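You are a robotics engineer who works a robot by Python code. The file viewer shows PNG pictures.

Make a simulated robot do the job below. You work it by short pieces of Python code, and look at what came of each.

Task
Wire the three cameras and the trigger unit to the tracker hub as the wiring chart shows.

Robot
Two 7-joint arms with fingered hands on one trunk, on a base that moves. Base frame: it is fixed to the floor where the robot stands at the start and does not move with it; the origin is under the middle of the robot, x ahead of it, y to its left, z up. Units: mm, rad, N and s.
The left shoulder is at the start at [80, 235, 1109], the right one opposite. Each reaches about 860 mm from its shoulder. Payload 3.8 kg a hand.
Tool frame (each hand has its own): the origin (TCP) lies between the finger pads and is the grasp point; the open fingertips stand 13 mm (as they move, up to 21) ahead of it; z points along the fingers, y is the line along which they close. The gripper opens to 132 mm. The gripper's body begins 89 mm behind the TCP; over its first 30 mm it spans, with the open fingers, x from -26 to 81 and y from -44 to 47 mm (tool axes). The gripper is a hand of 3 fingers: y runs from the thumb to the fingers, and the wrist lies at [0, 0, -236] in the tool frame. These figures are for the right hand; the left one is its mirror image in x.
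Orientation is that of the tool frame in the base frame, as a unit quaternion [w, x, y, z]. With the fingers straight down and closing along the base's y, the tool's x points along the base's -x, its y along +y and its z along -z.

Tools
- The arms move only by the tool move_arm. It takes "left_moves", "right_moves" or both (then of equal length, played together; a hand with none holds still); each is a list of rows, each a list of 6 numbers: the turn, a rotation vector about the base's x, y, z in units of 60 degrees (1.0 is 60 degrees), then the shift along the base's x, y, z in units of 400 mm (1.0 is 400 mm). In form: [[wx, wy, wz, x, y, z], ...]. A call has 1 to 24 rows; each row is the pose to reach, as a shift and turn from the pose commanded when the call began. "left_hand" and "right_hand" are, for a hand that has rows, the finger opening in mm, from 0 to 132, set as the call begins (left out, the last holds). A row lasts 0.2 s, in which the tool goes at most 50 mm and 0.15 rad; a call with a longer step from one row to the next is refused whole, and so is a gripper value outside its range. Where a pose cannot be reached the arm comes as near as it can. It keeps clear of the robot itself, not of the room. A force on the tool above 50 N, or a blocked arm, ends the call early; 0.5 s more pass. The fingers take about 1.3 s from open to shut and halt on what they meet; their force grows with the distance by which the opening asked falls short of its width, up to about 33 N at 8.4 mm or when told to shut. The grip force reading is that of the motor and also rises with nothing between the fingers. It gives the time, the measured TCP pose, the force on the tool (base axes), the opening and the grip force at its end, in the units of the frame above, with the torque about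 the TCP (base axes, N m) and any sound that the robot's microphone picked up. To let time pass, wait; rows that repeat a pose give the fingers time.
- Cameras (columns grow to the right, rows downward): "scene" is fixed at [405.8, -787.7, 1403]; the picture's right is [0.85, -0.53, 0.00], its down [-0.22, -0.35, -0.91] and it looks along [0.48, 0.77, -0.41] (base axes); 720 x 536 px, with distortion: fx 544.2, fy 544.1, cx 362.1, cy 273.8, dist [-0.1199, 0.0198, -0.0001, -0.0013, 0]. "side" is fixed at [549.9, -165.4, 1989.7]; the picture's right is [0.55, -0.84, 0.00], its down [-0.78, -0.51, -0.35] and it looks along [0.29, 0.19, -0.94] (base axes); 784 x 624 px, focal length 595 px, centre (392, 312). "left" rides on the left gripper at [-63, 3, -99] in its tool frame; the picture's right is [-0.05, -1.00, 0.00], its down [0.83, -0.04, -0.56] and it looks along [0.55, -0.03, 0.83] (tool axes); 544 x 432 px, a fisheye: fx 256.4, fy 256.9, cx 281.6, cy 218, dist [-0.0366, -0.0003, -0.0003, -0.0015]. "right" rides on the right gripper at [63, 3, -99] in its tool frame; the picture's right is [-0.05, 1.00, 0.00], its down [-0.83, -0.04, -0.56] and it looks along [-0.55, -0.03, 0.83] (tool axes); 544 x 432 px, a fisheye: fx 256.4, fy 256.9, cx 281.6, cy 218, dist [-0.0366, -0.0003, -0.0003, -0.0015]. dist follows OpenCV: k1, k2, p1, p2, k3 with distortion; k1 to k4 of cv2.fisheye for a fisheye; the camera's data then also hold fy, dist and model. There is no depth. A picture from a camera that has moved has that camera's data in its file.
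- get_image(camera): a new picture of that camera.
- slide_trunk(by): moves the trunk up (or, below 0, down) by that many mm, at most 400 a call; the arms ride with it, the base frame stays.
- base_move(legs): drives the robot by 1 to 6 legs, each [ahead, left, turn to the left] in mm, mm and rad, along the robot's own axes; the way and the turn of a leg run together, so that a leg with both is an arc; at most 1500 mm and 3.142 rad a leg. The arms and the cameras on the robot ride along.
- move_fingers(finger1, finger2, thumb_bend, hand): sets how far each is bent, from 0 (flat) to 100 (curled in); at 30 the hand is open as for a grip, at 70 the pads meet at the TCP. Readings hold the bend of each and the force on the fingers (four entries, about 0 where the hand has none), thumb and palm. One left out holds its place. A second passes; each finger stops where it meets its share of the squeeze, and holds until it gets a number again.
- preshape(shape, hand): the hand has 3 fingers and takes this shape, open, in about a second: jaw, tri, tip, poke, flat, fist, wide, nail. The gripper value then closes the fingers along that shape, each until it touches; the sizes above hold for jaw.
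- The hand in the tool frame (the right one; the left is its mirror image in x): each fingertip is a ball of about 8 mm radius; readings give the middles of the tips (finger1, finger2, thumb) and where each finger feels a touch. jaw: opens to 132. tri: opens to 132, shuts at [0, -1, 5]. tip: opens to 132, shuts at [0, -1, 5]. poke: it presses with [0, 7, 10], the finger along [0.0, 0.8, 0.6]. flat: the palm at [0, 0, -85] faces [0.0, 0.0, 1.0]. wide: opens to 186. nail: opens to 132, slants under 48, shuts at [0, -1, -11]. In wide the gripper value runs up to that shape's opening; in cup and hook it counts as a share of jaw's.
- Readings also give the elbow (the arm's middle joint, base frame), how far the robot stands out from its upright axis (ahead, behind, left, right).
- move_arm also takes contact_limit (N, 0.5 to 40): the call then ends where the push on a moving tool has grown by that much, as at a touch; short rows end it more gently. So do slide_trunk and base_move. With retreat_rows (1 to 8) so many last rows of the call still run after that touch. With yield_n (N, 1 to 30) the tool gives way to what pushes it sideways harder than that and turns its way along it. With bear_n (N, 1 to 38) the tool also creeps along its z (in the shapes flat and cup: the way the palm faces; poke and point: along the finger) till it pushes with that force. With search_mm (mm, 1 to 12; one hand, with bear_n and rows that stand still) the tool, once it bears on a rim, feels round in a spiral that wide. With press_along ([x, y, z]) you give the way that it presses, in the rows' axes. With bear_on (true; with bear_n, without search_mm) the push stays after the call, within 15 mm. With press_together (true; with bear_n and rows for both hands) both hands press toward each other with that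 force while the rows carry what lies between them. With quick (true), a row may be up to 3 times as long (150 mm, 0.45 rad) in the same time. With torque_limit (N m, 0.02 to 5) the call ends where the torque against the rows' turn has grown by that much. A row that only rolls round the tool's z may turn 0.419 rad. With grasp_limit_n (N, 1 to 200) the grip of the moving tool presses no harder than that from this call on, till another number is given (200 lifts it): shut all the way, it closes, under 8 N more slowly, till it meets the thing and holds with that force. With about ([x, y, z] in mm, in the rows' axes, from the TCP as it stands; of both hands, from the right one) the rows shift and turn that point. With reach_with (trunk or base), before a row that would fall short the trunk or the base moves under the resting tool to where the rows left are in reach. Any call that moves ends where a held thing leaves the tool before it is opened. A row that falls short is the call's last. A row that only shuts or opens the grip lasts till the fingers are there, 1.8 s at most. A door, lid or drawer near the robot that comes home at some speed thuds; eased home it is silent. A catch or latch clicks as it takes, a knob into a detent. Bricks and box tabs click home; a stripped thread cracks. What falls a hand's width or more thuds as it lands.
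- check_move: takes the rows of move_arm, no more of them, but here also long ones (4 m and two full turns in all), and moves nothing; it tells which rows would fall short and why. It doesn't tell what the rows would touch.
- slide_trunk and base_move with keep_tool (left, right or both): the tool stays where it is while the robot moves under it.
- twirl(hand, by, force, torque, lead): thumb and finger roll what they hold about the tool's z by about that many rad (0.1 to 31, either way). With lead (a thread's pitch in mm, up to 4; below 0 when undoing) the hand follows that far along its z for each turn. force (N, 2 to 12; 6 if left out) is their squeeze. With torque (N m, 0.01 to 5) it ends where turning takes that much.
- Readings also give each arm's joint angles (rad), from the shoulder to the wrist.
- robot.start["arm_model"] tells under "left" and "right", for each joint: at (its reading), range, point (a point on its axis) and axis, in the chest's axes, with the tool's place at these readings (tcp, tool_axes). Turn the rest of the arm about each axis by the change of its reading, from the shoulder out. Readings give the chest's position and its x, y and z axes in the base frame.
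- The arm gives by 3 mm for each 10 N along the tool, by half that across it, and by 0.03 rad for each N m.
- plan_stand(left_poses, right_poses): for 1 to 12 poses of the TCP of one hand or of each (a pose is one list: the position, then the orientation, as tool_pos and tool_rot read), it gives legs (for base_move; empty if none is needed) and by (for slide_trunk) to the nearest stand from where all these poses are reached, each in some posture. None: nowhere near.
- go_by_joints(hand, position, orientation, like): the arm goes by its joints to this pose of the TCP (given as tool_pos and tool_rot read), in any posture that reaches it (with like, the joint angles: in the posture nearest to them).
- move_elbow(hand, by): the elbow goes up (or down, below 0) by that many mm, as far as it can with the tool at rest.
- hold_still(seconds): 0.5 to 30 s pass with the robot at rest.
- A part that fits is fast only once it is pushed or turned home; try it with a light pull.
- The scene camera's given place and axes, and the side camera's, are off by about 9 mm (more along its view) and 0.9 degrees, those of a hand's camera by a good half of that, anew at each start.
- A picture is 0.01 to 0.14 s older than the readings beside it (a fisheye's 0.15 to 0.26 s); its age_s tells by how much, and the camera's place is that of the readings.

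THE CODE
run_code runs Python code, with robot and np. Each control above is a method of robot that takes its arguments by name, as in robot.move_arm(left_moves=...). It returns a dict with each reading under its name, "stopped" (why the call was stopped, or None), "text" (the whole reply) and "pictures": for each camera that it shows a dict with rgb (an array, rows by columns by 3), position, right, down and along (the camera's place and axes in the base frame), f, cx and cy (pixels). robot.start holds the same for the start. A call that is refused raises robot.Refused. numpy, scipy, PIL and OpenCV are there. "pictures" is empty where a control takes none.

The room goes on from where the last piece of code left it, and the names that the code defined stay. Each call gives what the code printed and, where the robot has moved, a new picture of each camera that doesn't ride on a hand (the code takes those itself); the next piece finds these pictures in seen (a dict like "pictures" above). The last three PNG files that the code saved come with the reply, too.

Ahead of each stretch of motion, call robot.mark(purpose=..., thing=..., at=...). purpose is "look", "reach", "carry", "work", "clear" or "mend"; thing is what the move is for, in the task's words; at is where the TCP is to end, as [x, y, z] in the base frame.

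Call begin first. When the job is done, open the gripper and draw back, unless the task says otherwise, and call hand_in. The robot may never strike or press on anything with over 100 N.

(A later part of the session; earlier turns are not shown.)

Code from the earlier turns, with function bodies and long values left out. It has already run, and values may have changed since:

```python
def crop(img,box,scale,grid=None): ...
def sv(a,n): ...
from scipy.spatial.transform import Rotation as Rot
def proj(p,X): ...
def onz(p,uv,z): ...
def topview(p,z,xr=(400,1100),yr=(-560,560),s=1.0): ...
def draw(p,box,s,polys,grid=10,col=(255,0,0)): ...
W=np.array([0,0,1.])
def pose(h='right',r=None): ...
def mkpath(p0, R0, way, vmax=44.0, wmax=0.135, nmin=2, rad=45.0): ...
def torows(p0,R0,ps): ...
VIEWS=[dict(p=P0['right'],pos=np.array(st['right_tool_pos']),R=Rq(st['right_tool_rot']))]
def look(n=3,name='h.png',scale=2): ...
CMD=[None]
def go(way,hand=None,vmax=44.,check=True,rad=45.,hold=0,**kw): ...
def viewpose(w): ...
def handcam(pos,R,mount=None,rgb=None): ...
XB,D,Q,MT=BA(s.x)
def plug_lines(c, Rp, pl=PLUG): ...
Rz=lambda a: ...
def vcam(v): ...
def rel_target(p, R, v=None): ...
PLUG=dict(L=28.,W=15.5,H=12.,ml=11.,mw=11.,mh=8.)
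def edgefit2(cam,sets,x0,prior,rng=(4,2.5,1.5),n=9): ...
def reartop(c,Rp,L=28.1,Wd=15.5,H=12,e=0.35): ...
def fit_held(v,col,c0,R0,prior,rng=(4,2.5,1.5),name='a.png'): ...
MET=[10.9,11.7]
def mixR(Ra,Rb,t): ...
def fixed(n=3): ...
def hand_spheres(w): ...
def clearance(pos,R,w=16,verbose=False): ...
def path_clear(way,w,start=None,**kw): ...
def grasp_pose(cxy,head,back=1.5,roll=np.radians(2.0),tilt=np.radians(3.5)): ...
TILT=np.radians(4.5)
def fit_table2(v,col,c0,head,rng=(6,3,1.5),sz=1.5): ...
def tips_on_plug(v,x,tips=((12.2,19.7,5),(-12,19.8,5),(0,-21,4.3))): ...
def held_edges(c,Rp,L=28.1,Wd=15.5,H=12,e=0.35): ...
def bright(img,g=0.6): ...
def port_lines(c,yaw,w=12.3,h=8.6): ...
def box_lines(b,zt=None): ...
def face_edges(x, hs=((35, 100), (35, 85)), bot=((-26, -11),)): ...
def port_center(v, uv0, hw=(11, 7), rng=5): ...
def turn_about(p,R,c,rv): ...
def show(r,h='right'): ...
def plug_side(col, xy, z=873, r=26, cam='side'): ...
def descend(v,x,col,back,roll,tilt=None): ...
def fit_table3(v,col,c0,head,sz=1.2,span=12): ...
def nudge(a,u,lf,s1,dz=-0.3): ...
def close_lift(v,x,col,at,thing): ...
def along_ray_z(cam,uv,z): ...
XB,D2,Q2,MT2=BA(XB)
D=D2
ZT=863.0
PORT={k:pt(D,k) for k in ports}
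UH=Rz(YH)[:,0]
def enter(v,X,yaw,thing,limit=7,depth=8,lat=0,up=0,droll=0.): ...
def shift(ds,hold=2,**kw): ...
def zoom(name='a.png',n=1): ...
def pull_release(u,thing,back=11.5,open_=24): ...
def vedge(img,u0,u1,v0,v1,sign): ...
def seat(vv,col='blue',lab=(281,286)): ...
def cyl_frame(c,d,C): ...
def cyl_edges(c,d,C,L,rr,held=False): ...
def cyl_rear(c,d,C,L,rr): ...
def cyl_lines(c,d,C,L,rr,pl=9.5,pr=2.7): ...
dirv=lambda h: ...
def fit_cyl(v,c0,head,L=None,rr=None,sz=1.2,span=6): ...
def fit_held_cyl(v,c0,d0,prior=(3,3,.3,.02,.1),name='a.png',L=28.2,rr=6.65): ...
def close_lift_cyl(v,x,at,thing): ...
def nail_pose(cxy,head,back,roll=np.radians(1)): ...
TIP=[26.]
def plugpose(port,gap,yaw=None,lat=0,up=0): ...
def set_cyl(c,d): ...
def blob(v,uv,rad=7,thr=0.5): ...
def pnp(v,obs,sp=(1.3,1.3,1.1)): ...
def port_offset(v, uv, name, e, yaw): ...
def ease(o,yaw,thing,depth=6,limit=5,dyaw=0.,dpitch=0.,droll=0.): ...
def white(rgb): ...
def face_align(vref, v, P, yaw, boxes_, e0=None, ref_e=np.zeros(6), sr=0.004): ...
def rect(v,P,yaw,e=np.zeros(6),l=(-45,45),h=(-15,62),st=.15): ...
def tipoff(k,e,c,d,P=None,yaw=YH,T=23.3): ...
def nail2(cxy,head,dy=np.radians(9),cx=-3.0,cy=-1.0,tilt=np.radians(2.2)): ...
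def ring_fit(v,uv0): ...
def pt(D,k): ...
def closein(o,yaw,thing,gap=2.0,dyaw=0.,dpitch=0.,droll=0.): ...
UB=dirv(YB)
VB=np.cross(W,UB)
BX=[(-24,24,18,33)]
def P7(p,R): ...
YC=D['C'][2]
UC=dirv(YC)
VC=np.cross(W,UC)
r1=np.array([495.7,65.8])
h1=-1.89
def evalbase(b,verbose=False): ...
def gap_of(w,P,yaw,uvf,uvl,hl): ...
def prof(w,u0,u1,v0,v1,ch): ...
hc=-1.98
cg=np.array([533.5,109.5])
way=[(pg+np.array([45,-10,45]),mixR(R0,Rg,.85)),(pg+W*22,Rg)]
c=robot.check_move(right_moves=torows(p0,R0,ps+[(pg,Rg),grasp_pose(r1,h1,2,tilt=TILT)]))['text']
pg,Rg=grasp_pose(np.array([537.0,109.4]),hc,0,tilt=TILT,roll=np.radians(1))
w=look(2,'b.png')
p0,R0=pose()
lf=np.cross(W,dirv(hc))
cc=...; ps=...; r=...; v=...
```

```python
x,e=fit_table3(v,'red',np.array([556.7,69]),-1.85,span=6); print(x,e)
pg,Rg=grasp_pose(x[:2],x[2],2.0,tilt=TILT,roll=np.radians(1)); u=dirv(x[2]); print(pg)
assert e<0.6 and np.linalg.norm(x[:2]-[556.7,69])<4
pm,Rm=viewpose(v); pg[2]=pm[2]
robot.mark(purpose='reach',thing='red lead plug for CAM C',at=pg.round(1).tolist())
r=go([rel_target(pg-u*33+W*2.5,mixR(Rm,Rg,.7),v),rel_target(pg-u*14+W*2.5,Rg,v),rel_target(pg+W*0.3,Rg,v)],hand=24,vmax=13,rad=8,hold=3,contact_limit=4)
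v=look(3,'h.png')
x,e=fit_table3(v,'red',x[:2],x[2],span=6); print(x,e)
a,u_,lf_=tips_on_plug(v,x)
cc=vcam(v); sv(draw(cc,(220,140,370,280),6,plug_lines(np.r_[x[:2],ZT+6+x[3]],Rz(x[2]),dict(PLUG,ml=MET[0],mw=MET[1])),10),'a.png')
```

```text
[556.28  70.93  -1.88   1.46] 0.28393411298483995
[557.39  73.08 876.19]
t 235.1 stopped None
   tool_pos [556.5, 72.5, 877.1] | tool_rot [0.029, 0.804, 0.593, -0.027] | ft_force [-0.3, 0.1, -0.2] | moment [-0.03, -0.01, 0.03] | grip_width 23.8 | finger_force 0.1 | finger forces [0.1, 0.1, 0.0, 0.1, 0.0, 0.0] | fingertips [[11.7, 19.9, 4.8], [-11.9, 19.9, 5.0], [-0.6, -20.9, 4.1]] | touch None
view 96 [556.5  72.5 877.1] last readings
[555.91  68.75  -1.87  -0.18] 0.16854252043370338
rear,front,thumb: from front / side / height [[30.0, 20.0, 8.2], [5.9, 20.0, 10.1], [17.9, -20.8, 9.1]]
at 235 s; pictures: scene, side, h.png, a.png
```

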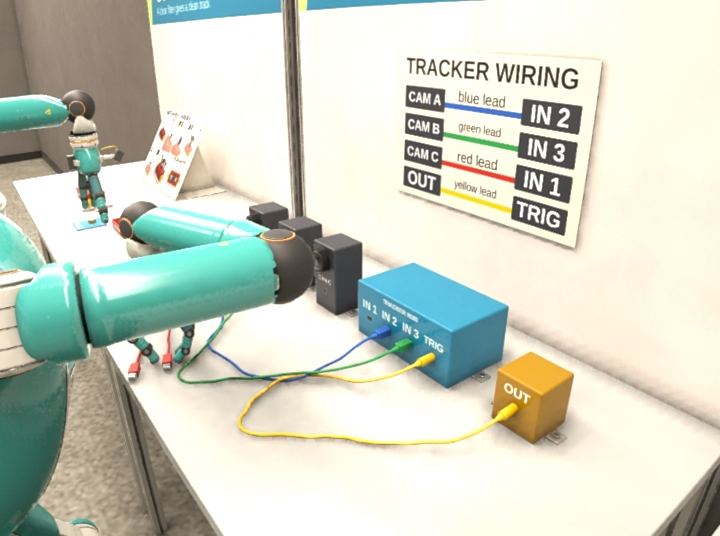

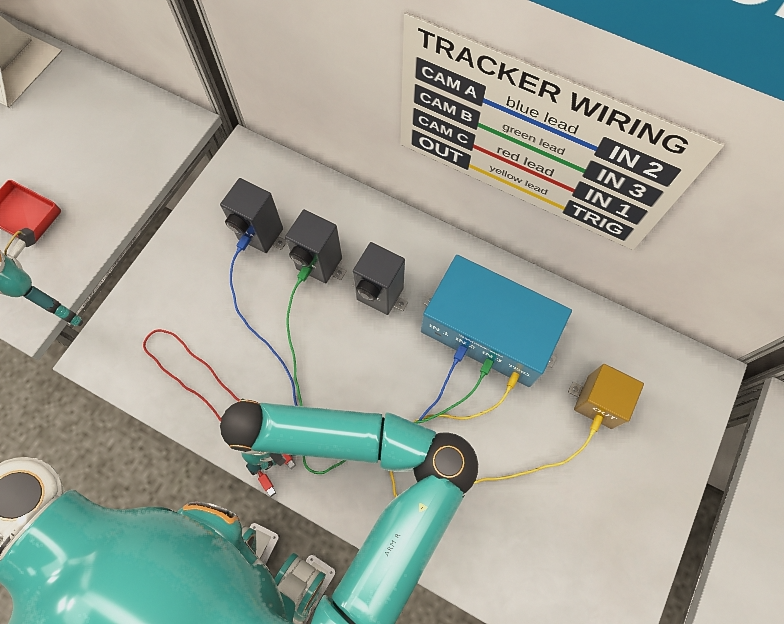

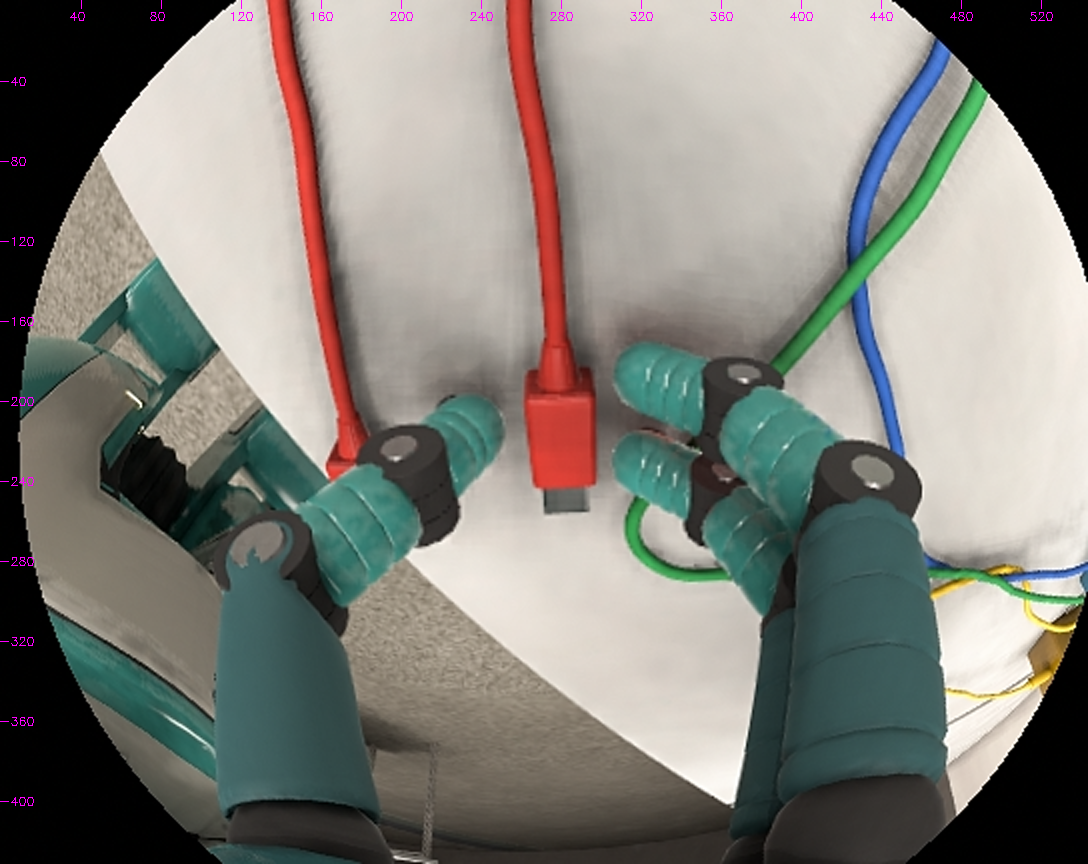

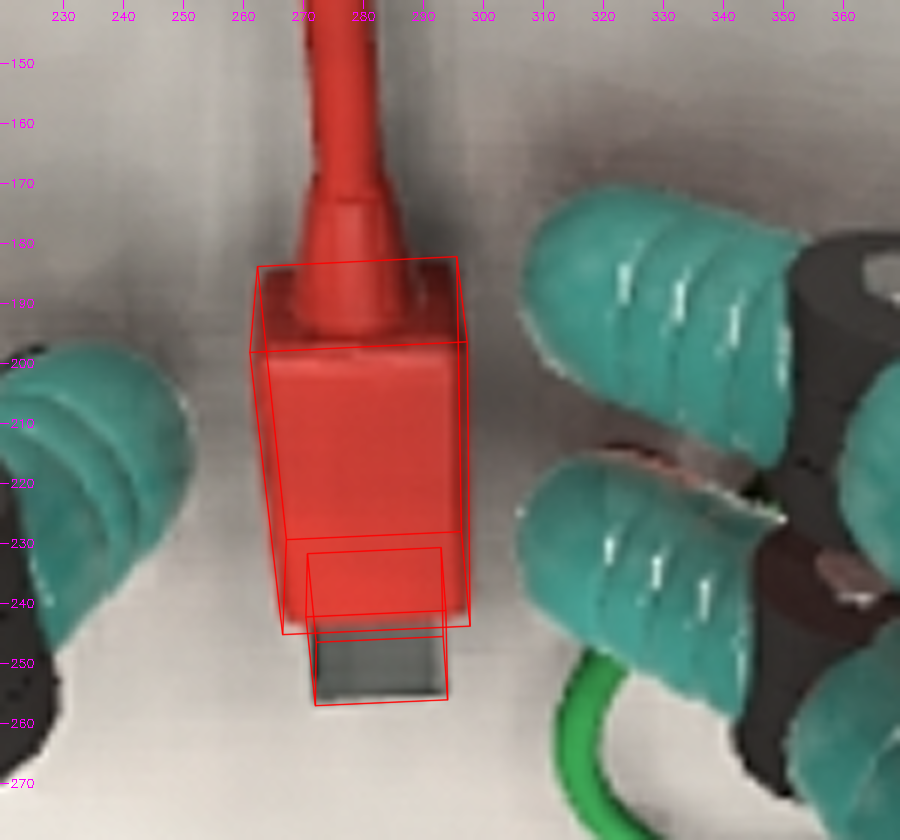

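```python
p0,R0=pose(); sh=u_*1.4-W*1.2
r=robot.move_arm(right_moves=torows(p0,R0,[(p0+sh,R0)]*3)); show(r); CMD[0]=None
v=look(3,None)
x,e=fit_table3(v,'red',x[:2],x[2],span=3); print(x,e)
a,u_,lf_=tips_on_plug(v,x)
if 3.7<a[1,0]<4.9 and a[0,2]<7.7:
    v2,(HC,HR)=close_lift(v,x,'red',PORT['CC']-UH*30+W*5,'red lead plug to CAM C'); print(HC,HR)
```

```text
t 235.8 stopped None
   tool_pos [558.5, 71.5, 876.4] | tool_rot [0.029, 0.804, 0.594, -0.027] | ft_force [0.1, 0.9, 0.3] | moment [0.0, 0.02, 0.0] | grip_width 23.8 | finger_force 0.1 | finger forces [0.1, 0.0, 0.0, 0.0, 0.0, 0.0] | fingertips [[11.7, 19.9, 4.8], [-11.9, 19.9, 5.0], [-0.6, -20.9, 4.1]] | touch None
view 97 [558.5  71.5 876.4] last readings
[556.56  69.65  -1.87   0.65] 0.21804391851246013
rear,front,thumb: from front / side / height [[28.8, 20.7, 7.3], [4.7, 20.7, 9.2], [16.8, -20.0, 8.4]]
before [-2.53 -1.01  7.15]
t 237.5 stopped None
   tool_pos [558.5, 71.5, 876.3] | tool_rot [0.029, 0.804, 0.593, -0.027] | ft_force [0.5, -1.1, 0.2] | moment [-0.03, -0.02, 0.0] | grip_width 11.8 | finger_force 22.6 | finger forces [10.4, 10.8, 0.0, 0.0, 21.3, 0.0] | fingertips [[11.9, 12.7, 4.8], [-12.0, 12.5, 5.3], [-0.1, -13.8, 3.0]] | touch [[8.2, 9.8, 5.0], [-10.7, 6.5, 5.1], [0.6, -7.9, 3.4]]
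t 238.3 stopped None
   tool_pos [555.1, 72.8, 889.4] | tool_rot [0.029, 0.804, 0.593, -0.027] | ft_force [0.3, -0.1, 0.1] | moment [-0.02, 0.0, -0.03] | grip_width 11.8 | finger_force 23.4 | finger forces [10.2, 10.9, 0.0, 0.0, 21.4, 0.1] | fingertips [[11.9, 12.7, 4.8], [-12.0, 12.5, 5.3], [-0.1, -13.8, 3.0]] | touch [[9.3, 9.4, 4.9], [-10.6, 6.8, 4.6], [0.5, -8.1, 4.4]]
view 98 [555.1  72.8 889.4] last readings
held: shift [0.36 0.   0.02] roll,pitch,yaw deg [-0.23  0.42 -3.51] rms 0.36 c [-2.89 -1.    5.96]
[-2.89 -1.    5.96] [[-0.99 -0.05 -0.09]
 [-0.06  1.    0.05]
 [ 0.08  0.06 -0.99]]
at 238 s; pictures: scene, side, a.png
```

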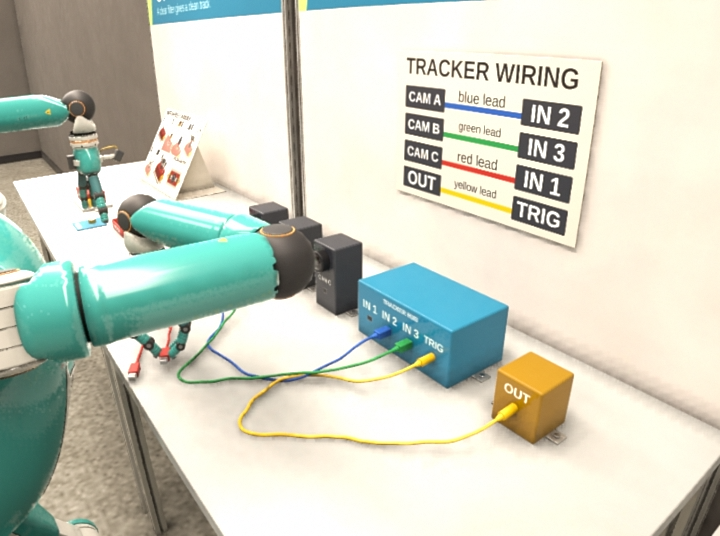

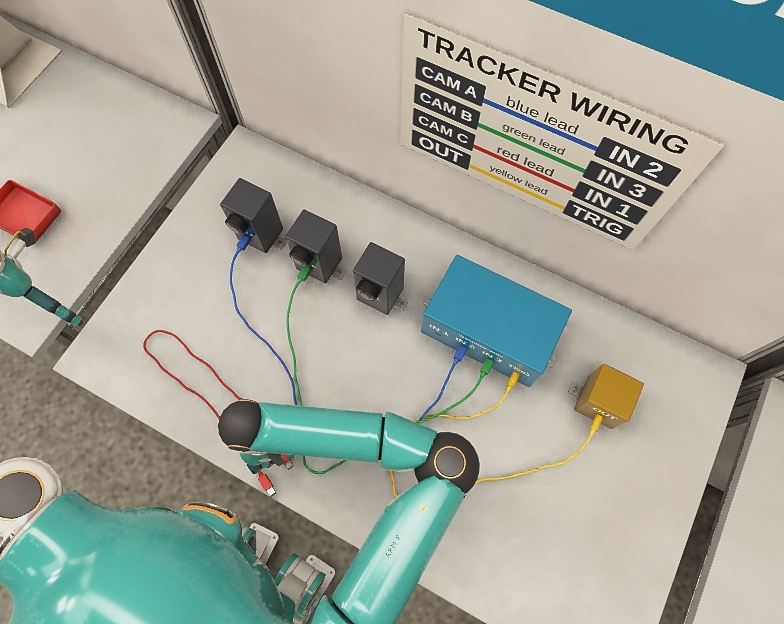

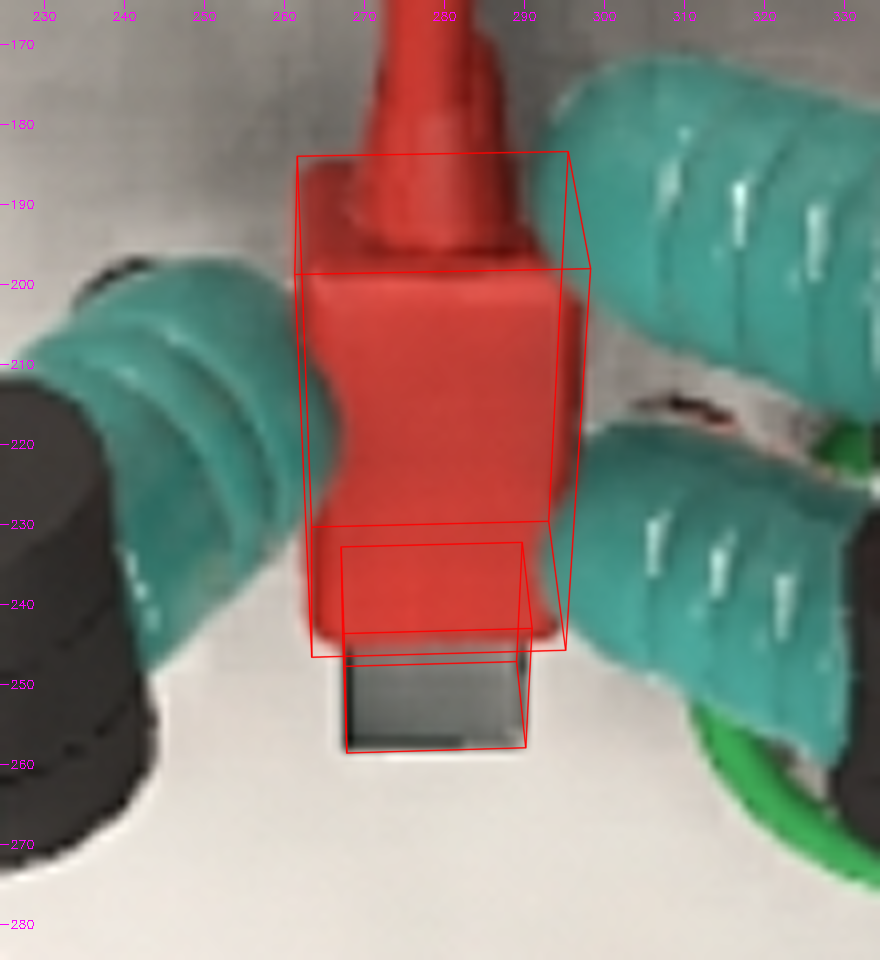

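```python
HR=HR@Rot.from_rotvec([0,-0.012,0]).as_matrix()
for g in (6,-6,-12): print(g,clearance(*plugpose(PORT['CC'],g,YC),13))
pg,Rg=plugpose(PORT['CC'],6,YC); p0,R0=pose()
way=[(np.array([605,55,945.]),mixR(R0,Rg,.25)),(pg-UC*95-VC*12+W*25,mixR(R0,Rg,.92)),(pg-UC*30+W*1,Rg),(pg,Rg)]
print(path_clear(way,13,vmax=36)); print(len(mkpath(p0,R0,way,vmax=36)))
robot.mark(purpose='carry',thing='red lead plug to CAM C',at=pg.round(1).tolist())
r=go(way,hold=3,vmax=36,grasp_limit_n=23)
v=look(4,'h.png')
HC2,HR2=fit_held(v,'red',HC,HR,[2,2,.3,.02,.01,.1],name=None)
pos,R=viewpose(v); cam=handcam(pos,R,MT2); uv0=proj(cam,PORT['CC'])[0]; print(uv0,proj(cam,PORT['IN1']))
for k in ('Bbr','Bbl','Hbl','Abr'): print(k,proj(cam,pt(D,k)))
sv(crop(bright(v['p']['rgb']),(235,175,335,295),8,10),'a.png')
img=bright(v['p']['rgb'])
sv(np.vstack([crop(img,(55,200,155,280),10,10),crop(img,(400,195,500,235),10,10)]),'b.png')
```

```text
6 [('Clens', (np.float64(3.9), [-12.0, 33.0, -75.0])), ('C', (np.float64(12.9), [-20.0, -38.0, -96.0]))]
-6 [('Clens', (np.float64(-0.8), [-12.0, 33.0, -75.0])), ('C', (np.float64(1.7), [-20.0, -19.0, -96.0]))]
-12 [('C', (np.float64(-3.3), [-20.0, -19.0, -96.0])), ('Clens', (np.float64(-0.8), [-12.0, 33.0, -75.0]))]
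(('Clens', (np.float64(3.9), [-12.0, 33.0, -75.0])), [853.0, 95.0, 912.0])
19
t 242.8 stopped None
   tool_pos [851.3, 95.5, 911.2] | tool_rot [0.036, -0.07, 0.996, 0.032] | ft_force [0.0, -0.4, 0.0] | moment [0.0, 0.01, -0.03] | grip_width 11.7 | finger_force 16.2 | finger forces [7.3, 7.2, 0.0, 0.0, 14.2, 0.0] | fingertips [[11.9, 12.7, 4.8], [-11.6, 13.4, 5.5], [-0.2, -14.2, 3.5]] | touch [[9.0, 8.8, 5.0], [-10.9, 6.6, 5.0], [0.4, -8.2, 3.9]]
view 99 [851.3  95.5 911.2] last readings
held: shift [ 0.1  -0.38 -0.03] roll,pitch,yaw deg [-1.52  0.1  -1.43] rms 0.73 c [-2.97 -1.39  5.97]
[275.89 263.92] [[ 71.66 258.53]]
Bbr [[413.27 212.46]]
Bbl [[472.19 210.14]]
Hbl [[127.33 219.88]]
Abr [[510.68 210.  ]]
at 243 s; pictures: scene, side, h.png, a.png, b.png
```

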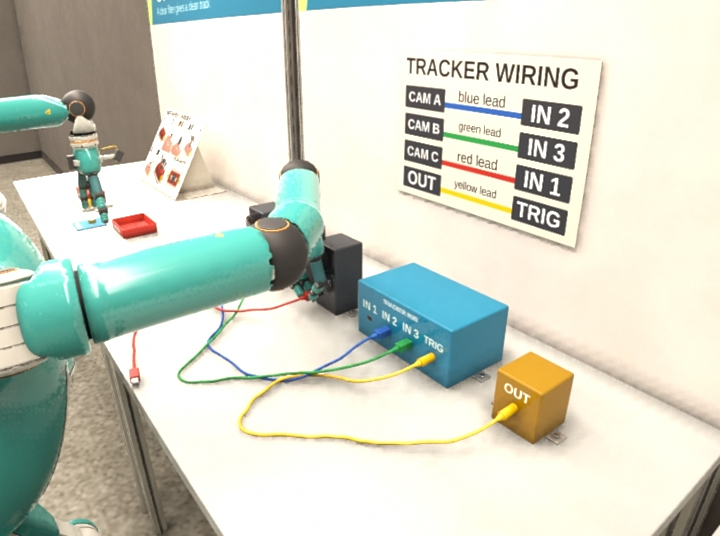

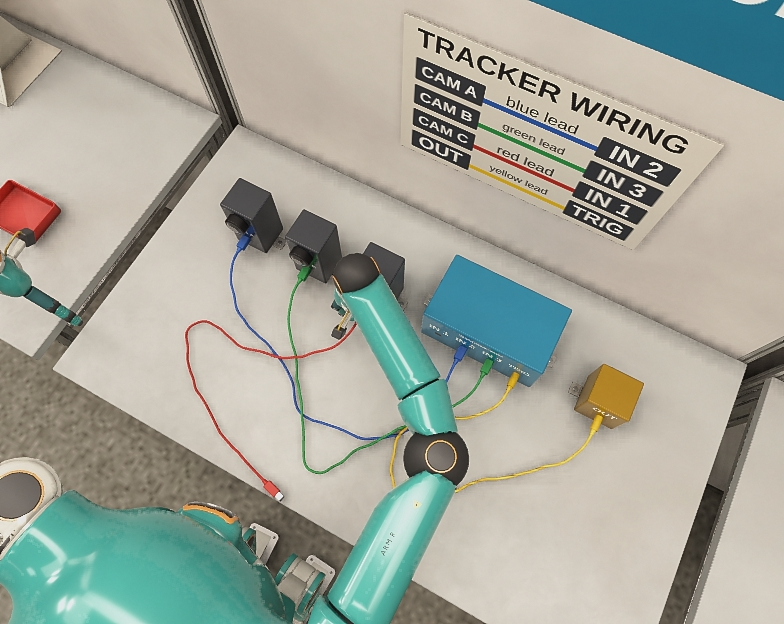

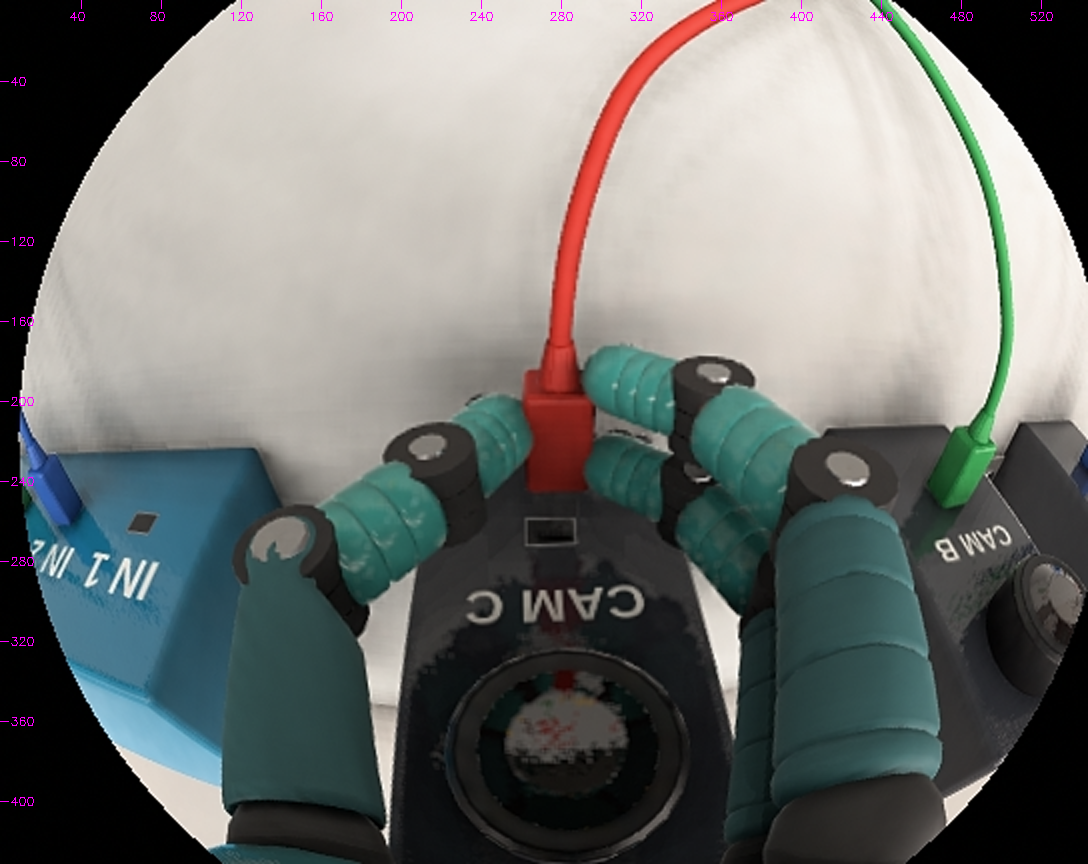

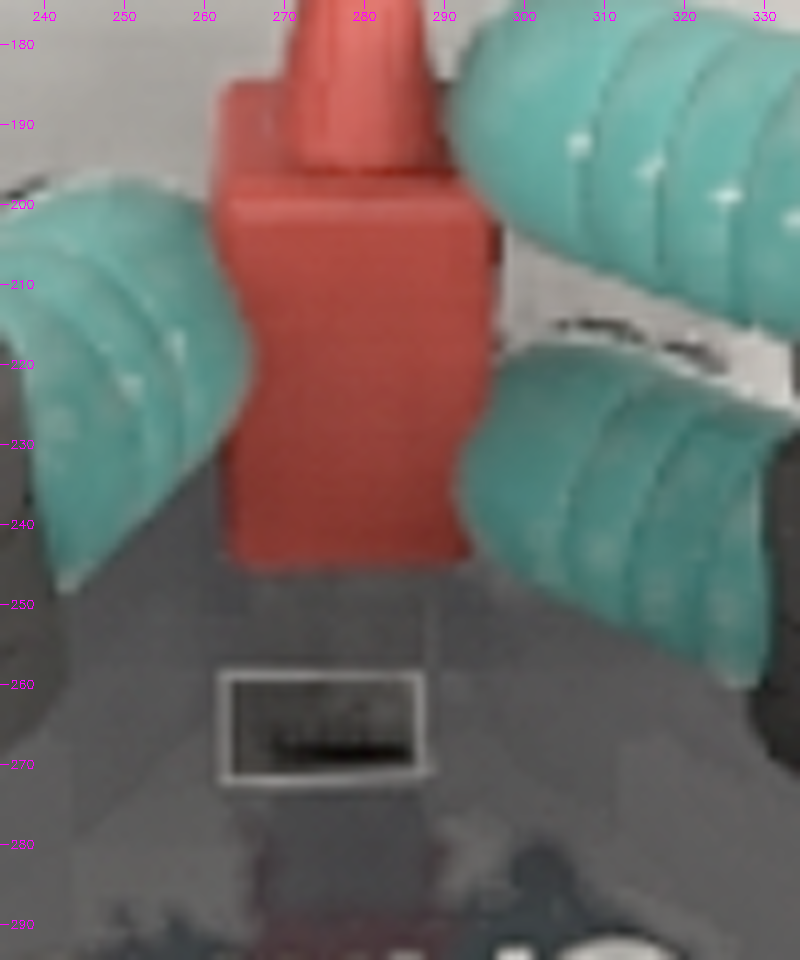

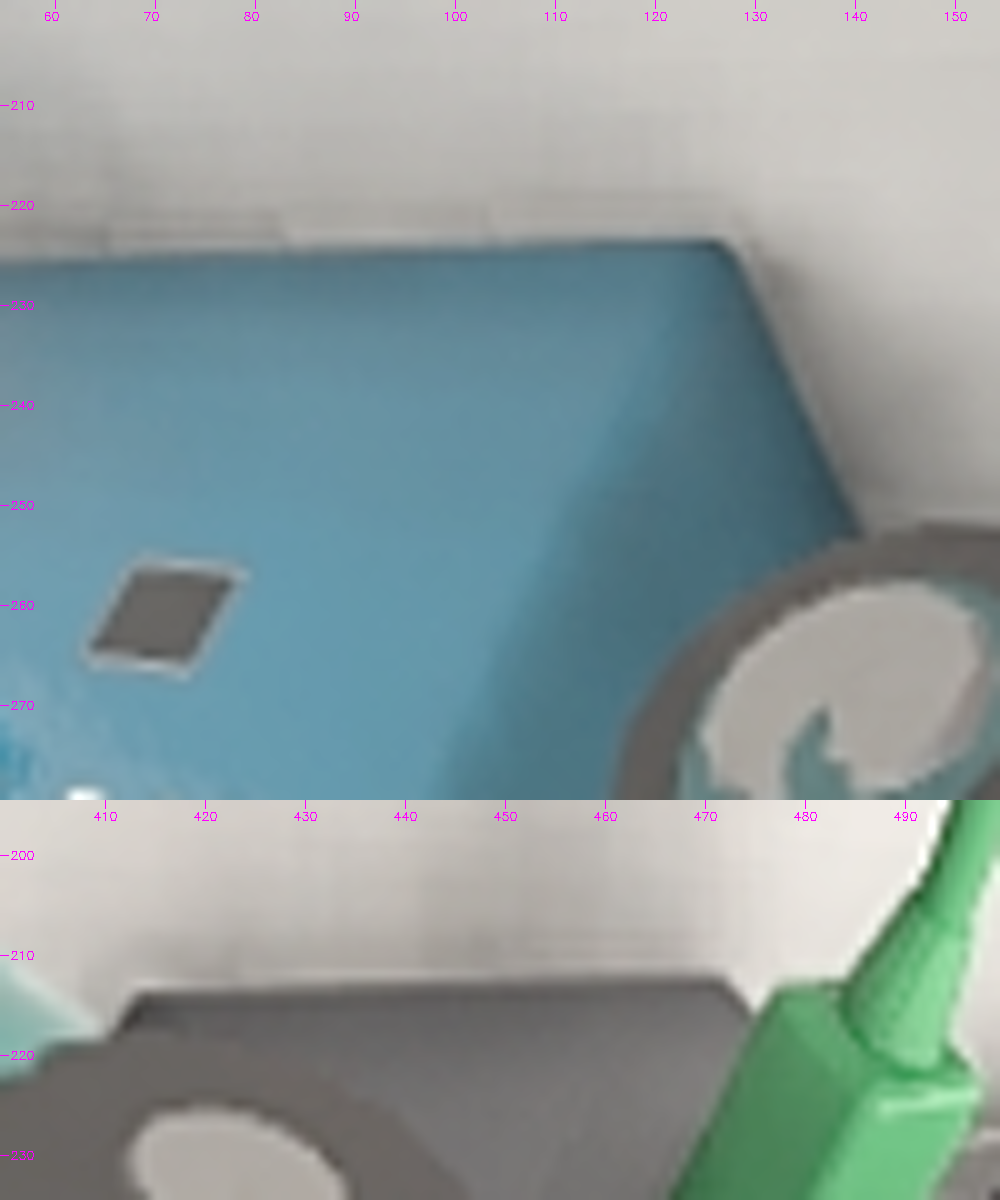

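```python
pc=port_center(v,(274.8,265.3),hw=(12.3,6.5),rng=2); print(pc)
e=pnp(v,{'CC':(*pc[:2],.5),'IN1':(70.8,261.0,.7),'Hbl':(127.3,223.3,1),'Bbr':(412.8,213.9,1),'Bbl':(472,212,1)},sp=(2.5,2.5,2.5))
HC1,HR1=HC,HR
o=port_offset(v,pc[:2],'CC',e,YC)
HC,HR=HC2,HR2; o2=port_offset(v,pc[:2],'CC',e,YC)
cam=dict(MT); cam['rgb']=bright(v['p']['rgb'])
sv(np.hstack([draw(cam,(245,175,315,285),8,plug_lines(c,R_,dict(PLUG,ml=MET[0],mw=MET[1])),10) for c,R_ in((HC1,HR1),(HC2,HR2))]),'a.png')
```

```text
[274.75 265.48  12.37   6.62  -0.01   0.03]
pose fix [-0.96  0.58 -0.77] [ 0.8  0.5 -0.8] res [[0.1, 0.6], [0.5, -0.6], [-0.6, -1.6], [-0.2, -0.0], [-0.2, -0.7]]
port from tip (ahead,left,up) [ 7.82 -2.22  0.8 ] plug yaw,pitch,roll [-0.4 -0.2  0.3]
port from tip (ahead,left,up) [ 7.74 -1.19  0.88] plug yaw,pitch,roll [-1.8 -0.1 -1.2]
at 243 s; pictures: a.png
```

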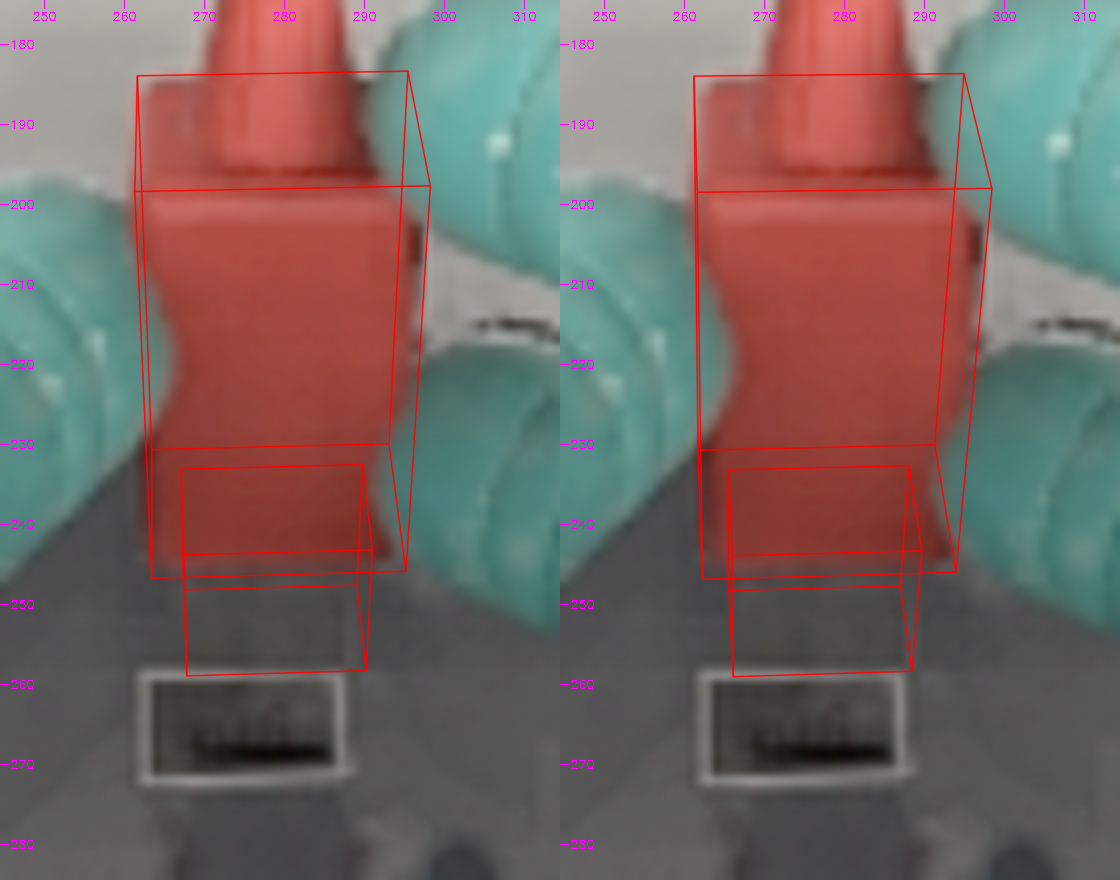

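```python
def closein(o,yaw,thing,gap=2.0,dyaw=0.,dpitch=0.,droll=0.,**kw):
    Rb=Rz(yaw); p0,R0=pose(); tip=p0+R0@(HC+HR[:,0]*TIP[0]); p1,R1=turn_about(p0,R0,tip,Rb@np.radians([droll,dpitch,dyaw]))
    side=Rb[:,1]*o[1]+W*o[2]; u=Rb[:,0]
    robot.mark(purpose='work',thing=thing,at=list(map(float,p1+side+u*(o[0]+TIP[0]-14))))
    d=o[0]-gap; ps=[(p1+side*s+u*d*t,R1) for s,t in((.7,.4),(1,.8),(1,1),(1,1),(1,1))]
    r=robot.move_arm(right_moves=torows(p0,R0,ps),contact_limit=5,**kw); show(r); CMD[0]=None
    return look(n=3,name=None)
kref=len(VIEWS)-1; eref=e
HR=mixR(HR1,HR2,.85)
w=closein(np.array([7.7,-1.0,0.6]),YC,'red lead plug into CAM C',gap=2.3,dyaw=1.5,droll=.3,grasp_limit_n=28); k=len(VIEWS)-1
e2,rms=face_align(VIEWS[kref],w,PORT['CC'],YC,BX,ref_e=eref,sr=.001); print(e2.round(3),rms)
print('tipoff',tipoff(k,e2,HC,HR[:,0],P=PORT['CC'],yaw=YC,T=26),'ref',tipoff(kref,eref,HC,HR[:,0],P=PORT['CC'],yaw=YC,T=26))
cam=dict(MT); cam['rgb']=bright(w['p']['rgb'])
sv(np.hstack([crop(cam['rgb'],(245,175,315,285),8,10),draw(cam,(245,175,315,285),8,plug_lines(HC,HR,dict(PLUG,ml=MET[0],mw=MET[1])),10)]),'a.png')
```

```text
t 244.0 stopped None
   tool_pos [855.5, 95.3, 911.4] | tool_rot [0.033, -0.082, 0.996, 0.034] | ft_force [0.4, 0.0, -0.3] | moment [-0.03, 0.02, -0.06] | grip_width 12.2 | finger_force 20.0 | finger forces [8.8, 9.0, 0.1, 0.0, 17.6, 0.0] | fingertips [[11.9, 12.7, 4.8], [-11.6, 13.4, 5.5], [0.5, -13.7, 3.5]] | touch [[9.4, 9.4, 4.9], [-10.7, 6.4, 5.0], [0.6, -8.3, 3.9]]
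view 100 [855.5  95.3 911.4] last readings
[-0.98 -0.2  -0.29  0.    0.   -0.  ] 0.24310532496766693
tipoff [3.15 0.35 1.33] ref [ 7.93 -1.33  1.09]
at 244 s; pictures: scene, side, a.png
```

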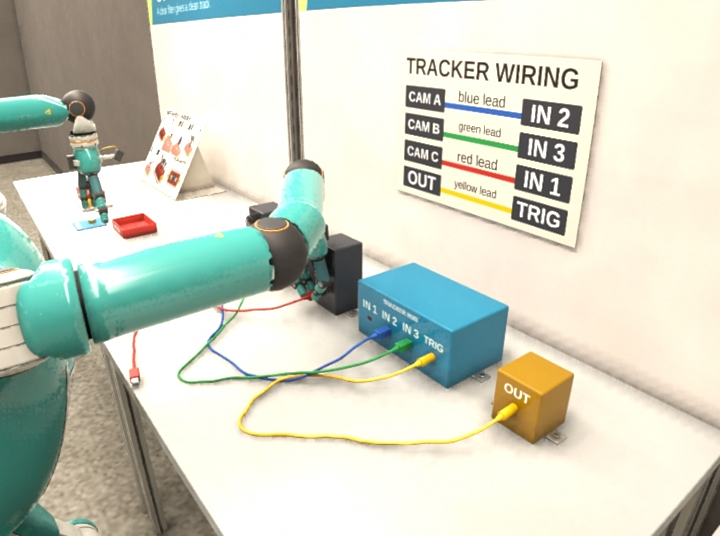

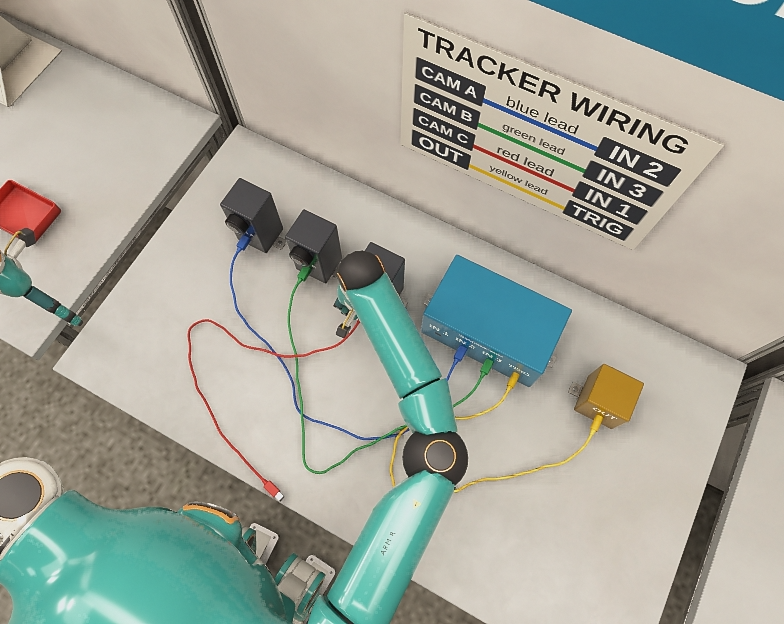

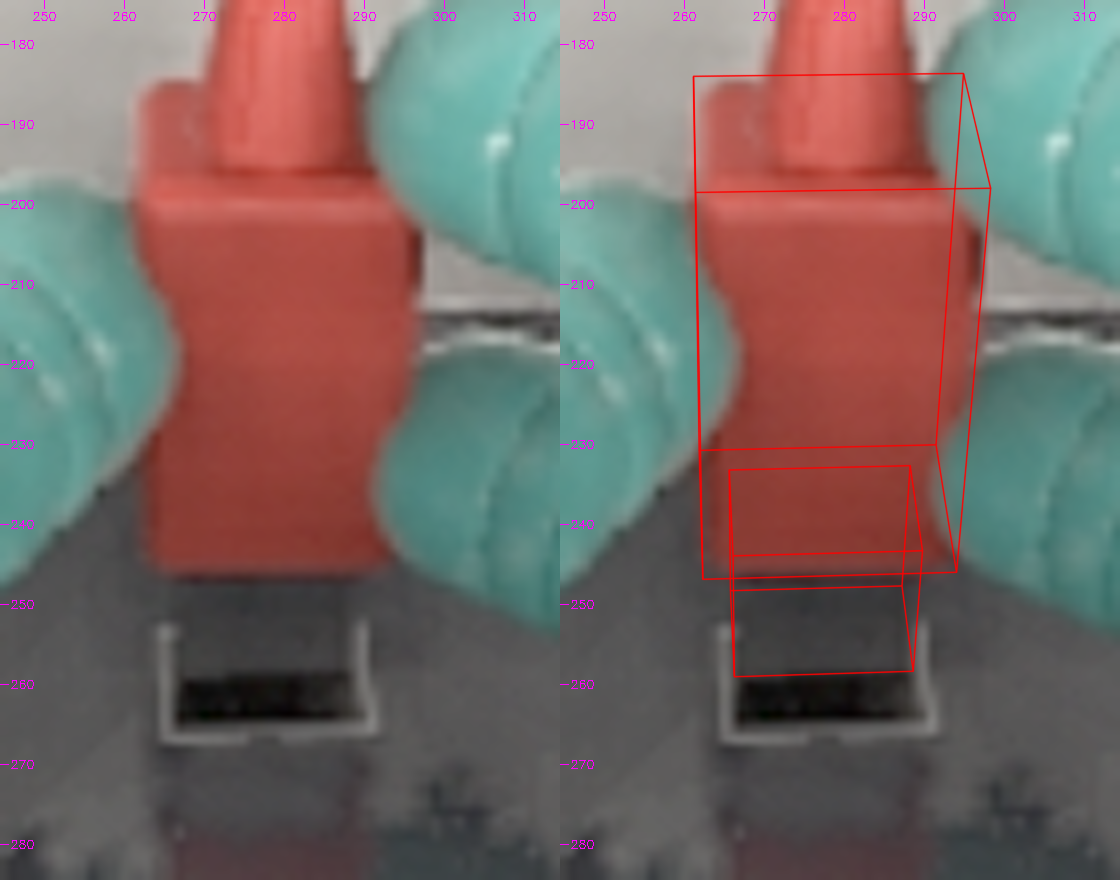

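```python
r,w=ease(np.array([3.1,0.15,0.9]),YC,'red lead plug into CAM C',depth=10,limit=9)
w=look(3,'h.png'); k=len(VIEWS)-1
e2,rms=face_align(VIEWS[kref],w,PORT['CC'],YC,BX,ref_e=eref,sr=.002); print(e2.round(3),rms)
print('tipoff',tipoff(k,e2,HC,HR[:,0],P=PORT['CC'],yaw=YC,T=26))
cam=dict(MT); cam['rgb']=bright(w['p']['rgb'])
sv(np.hstack([crop(cam['rgb'],(245,175,315,285),8,10),draw(cam,(245,175,315,285),8,plug_lines(HC,HR,dict(PLUG,ml=MET[0],mw=MET[1])),10)]),'a.png')
```

```text
t 246.2 stopped None
   tool_pos [865.7, 95.1, 912.8] | tool_rot [0.03, -0.084, 0.995, 0.035] | ft_force [-7.5, -1.0, 0.6] | moment [0.03, 0.02, -0.02] | grip_width 12.6 | finger_force 28.2 | finger forces [14.7, 12.7, 0.0, 0.0, 26.0, 0.0] | fingertips [[11.9, 12.7, 4.8], [-11.6, 13.4, 5.5], [0.5, -13.7, 3.5]] | touch [[9.0, 8.5, 4.6], [-11.1, 7.5, 5.1], [-0.1, -7.6, 2.7]]
view 101 [865.7  95.1 912.8] last readings
advanced (readings) [10.1 -1.1  1.4]
view 102 [865.7  95.1 912.8] last readings
[-1.68  0.2  -0.61  0.    0.   -0.  ] 0.33589749804404134
tipoff [-5.29  0.6  -0.65]
at 246 s; pictures: scene, side, h.png, a.png
```

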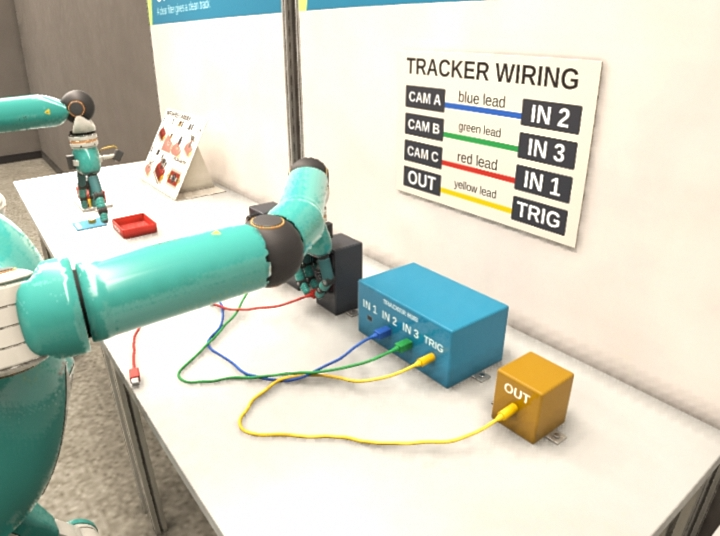

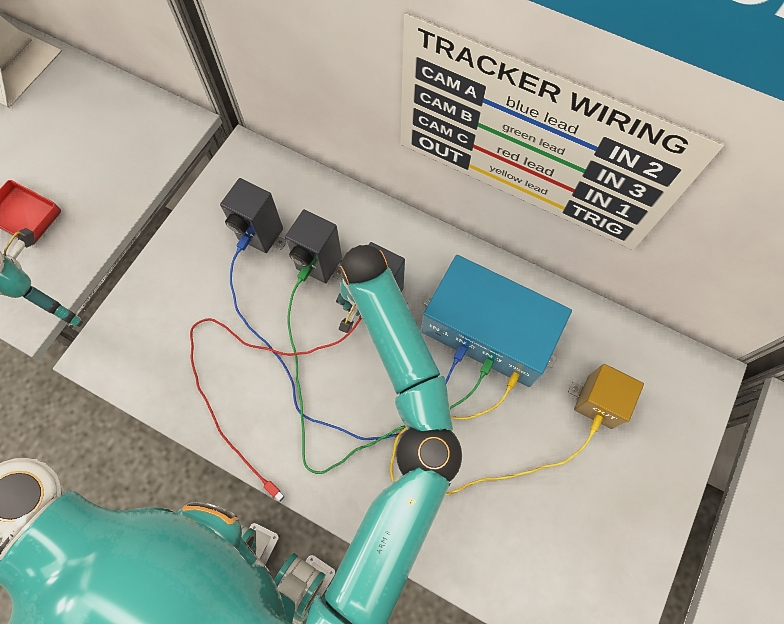

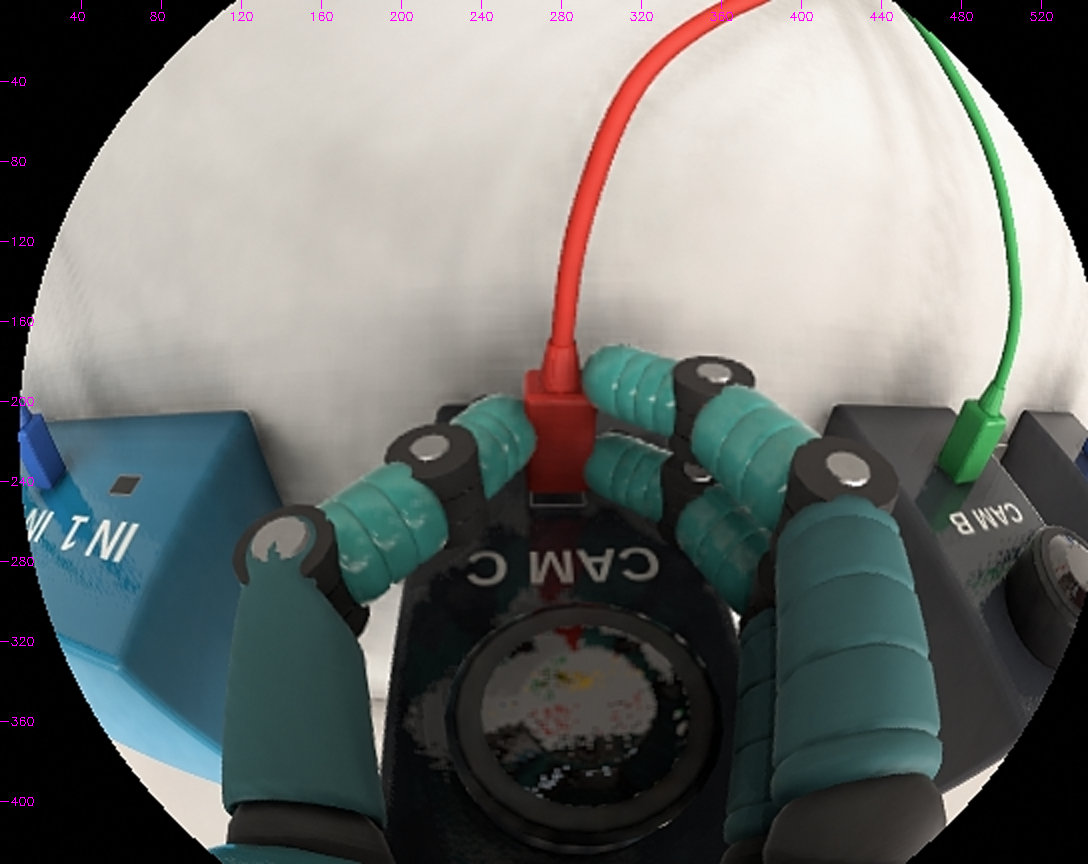

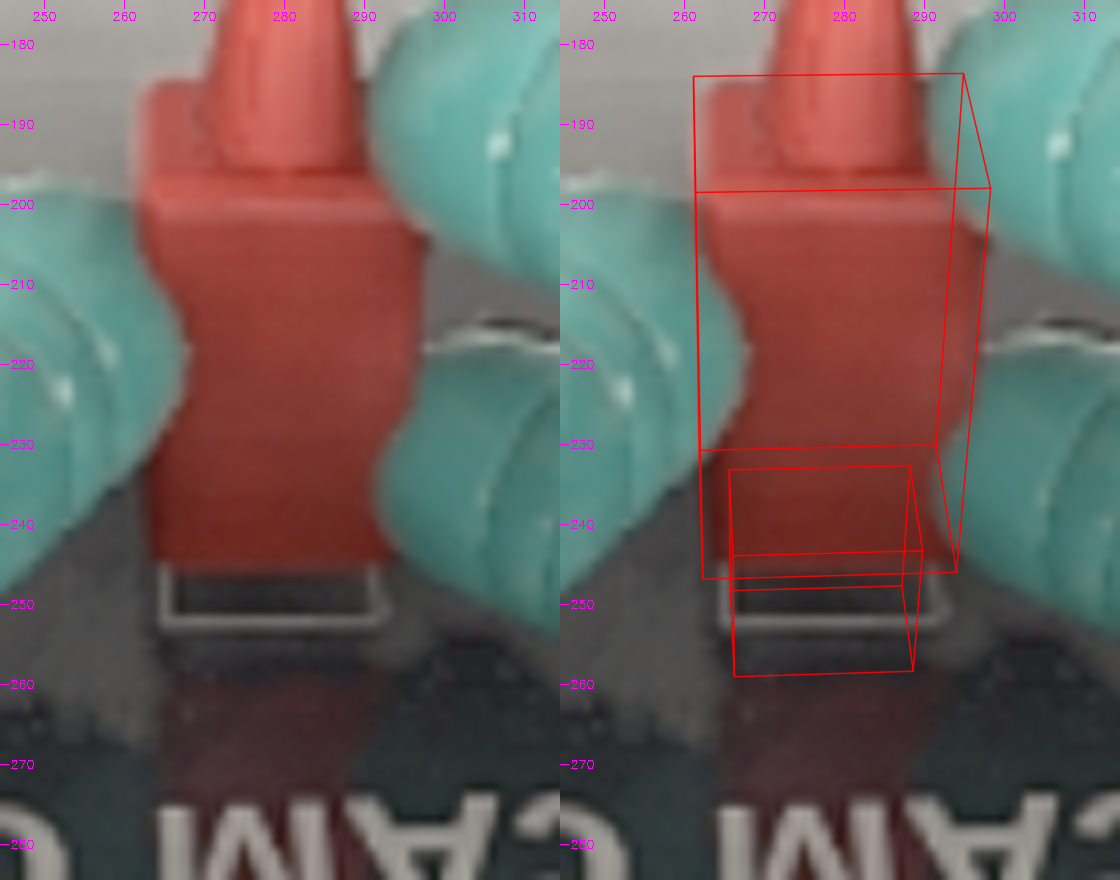

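```python
r=shift([UC*d for d in np.arange(1.5,15.1,1.5)],hold=2,contact_limit=15)
w=look(3,'h.png'); k=len(VIEWS)-1
e2,rms=face_align(VIEWS[kref],w,PORT['CC'],YC,[(-20,20,18,33)],ref_e=eref,sr=.002); print(e2.round(3),rms)
print('tipoff',tipoff(k,e2,HC,HR[:,0],P=PORT['CC'],yaw=YC,T=26))
sv(np.hstack([crop(bright(VIEWS[k_]['p']['rgb']),(255,175,315,285),7,10) for k_ in (91,k)]),'a.png')
print('label',prof(w,265,268,260,277,0)[1]); print('front',prof(w,272,288,238,256,0)[0])
fixed(4); print(plug_side('red',onz(Q['side'],(271,488),ZT+10)[:2],z=ZT+10))
sv(topview(Q['side'],ZT+12,xr=(450,610),yr=(-20,140),s=6),'b.png')
```

```text
t 248.7 stopped stopped in row 10 (right hand): the force on the tool changed by as much as was asked; the commanded pose now lies on the row's line, as far along as the tool got
   tool_pos [871.1, 96.1, 912.2] | tool_rot [0.03, -0.086, 0.995, 0.033] | ft_force [-6.5, -0.7, 1.9] | moment [-0.02, 0.02, -0.05] | grip_width 12.5 | finger_force 27.8 | finger forces [13.9, 13.0, 0.0, 0.1, 27.3, 0.0] | fingertips [[11.9, 12.7, 4.8], [-11.6, 13.4, 5.5], [0.5, -13.7, 3.5]] | touch [[9.0, 8.7, 4.7], [-11.3, 7.6, 4.7], [-0.5, -6.7, 4.4]]
   heard: snap | stopped in row 10 (right hand): the force on the tool changed by as much as was asked; the commanded pose now lies on the row's line, as far along as the tool got
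view 103 [871.1  96.1 912.2] last readings
[-0.89  0.62 -0.07  0.    0.   -0.  ] 0.4667886814805805
tipoff [-11.84  -0.3   -0.08]
label [13, 14, 14, 14, 14, 14, 21, 37, 59, 59, 57, 57, 60, 61, 60, 59, 62]
front [67, 66, 65, 64, 64, 63, 61, 50, 35, 22, 19, 20, 21, 23, 24, 24, 25, 25]
(array([493.77,  52.56]), np.float64(1.4125095968470518), array([15.2 , 29.18]))
at 249 s; pictures: scene, side, h.png, a.png, b.png
```

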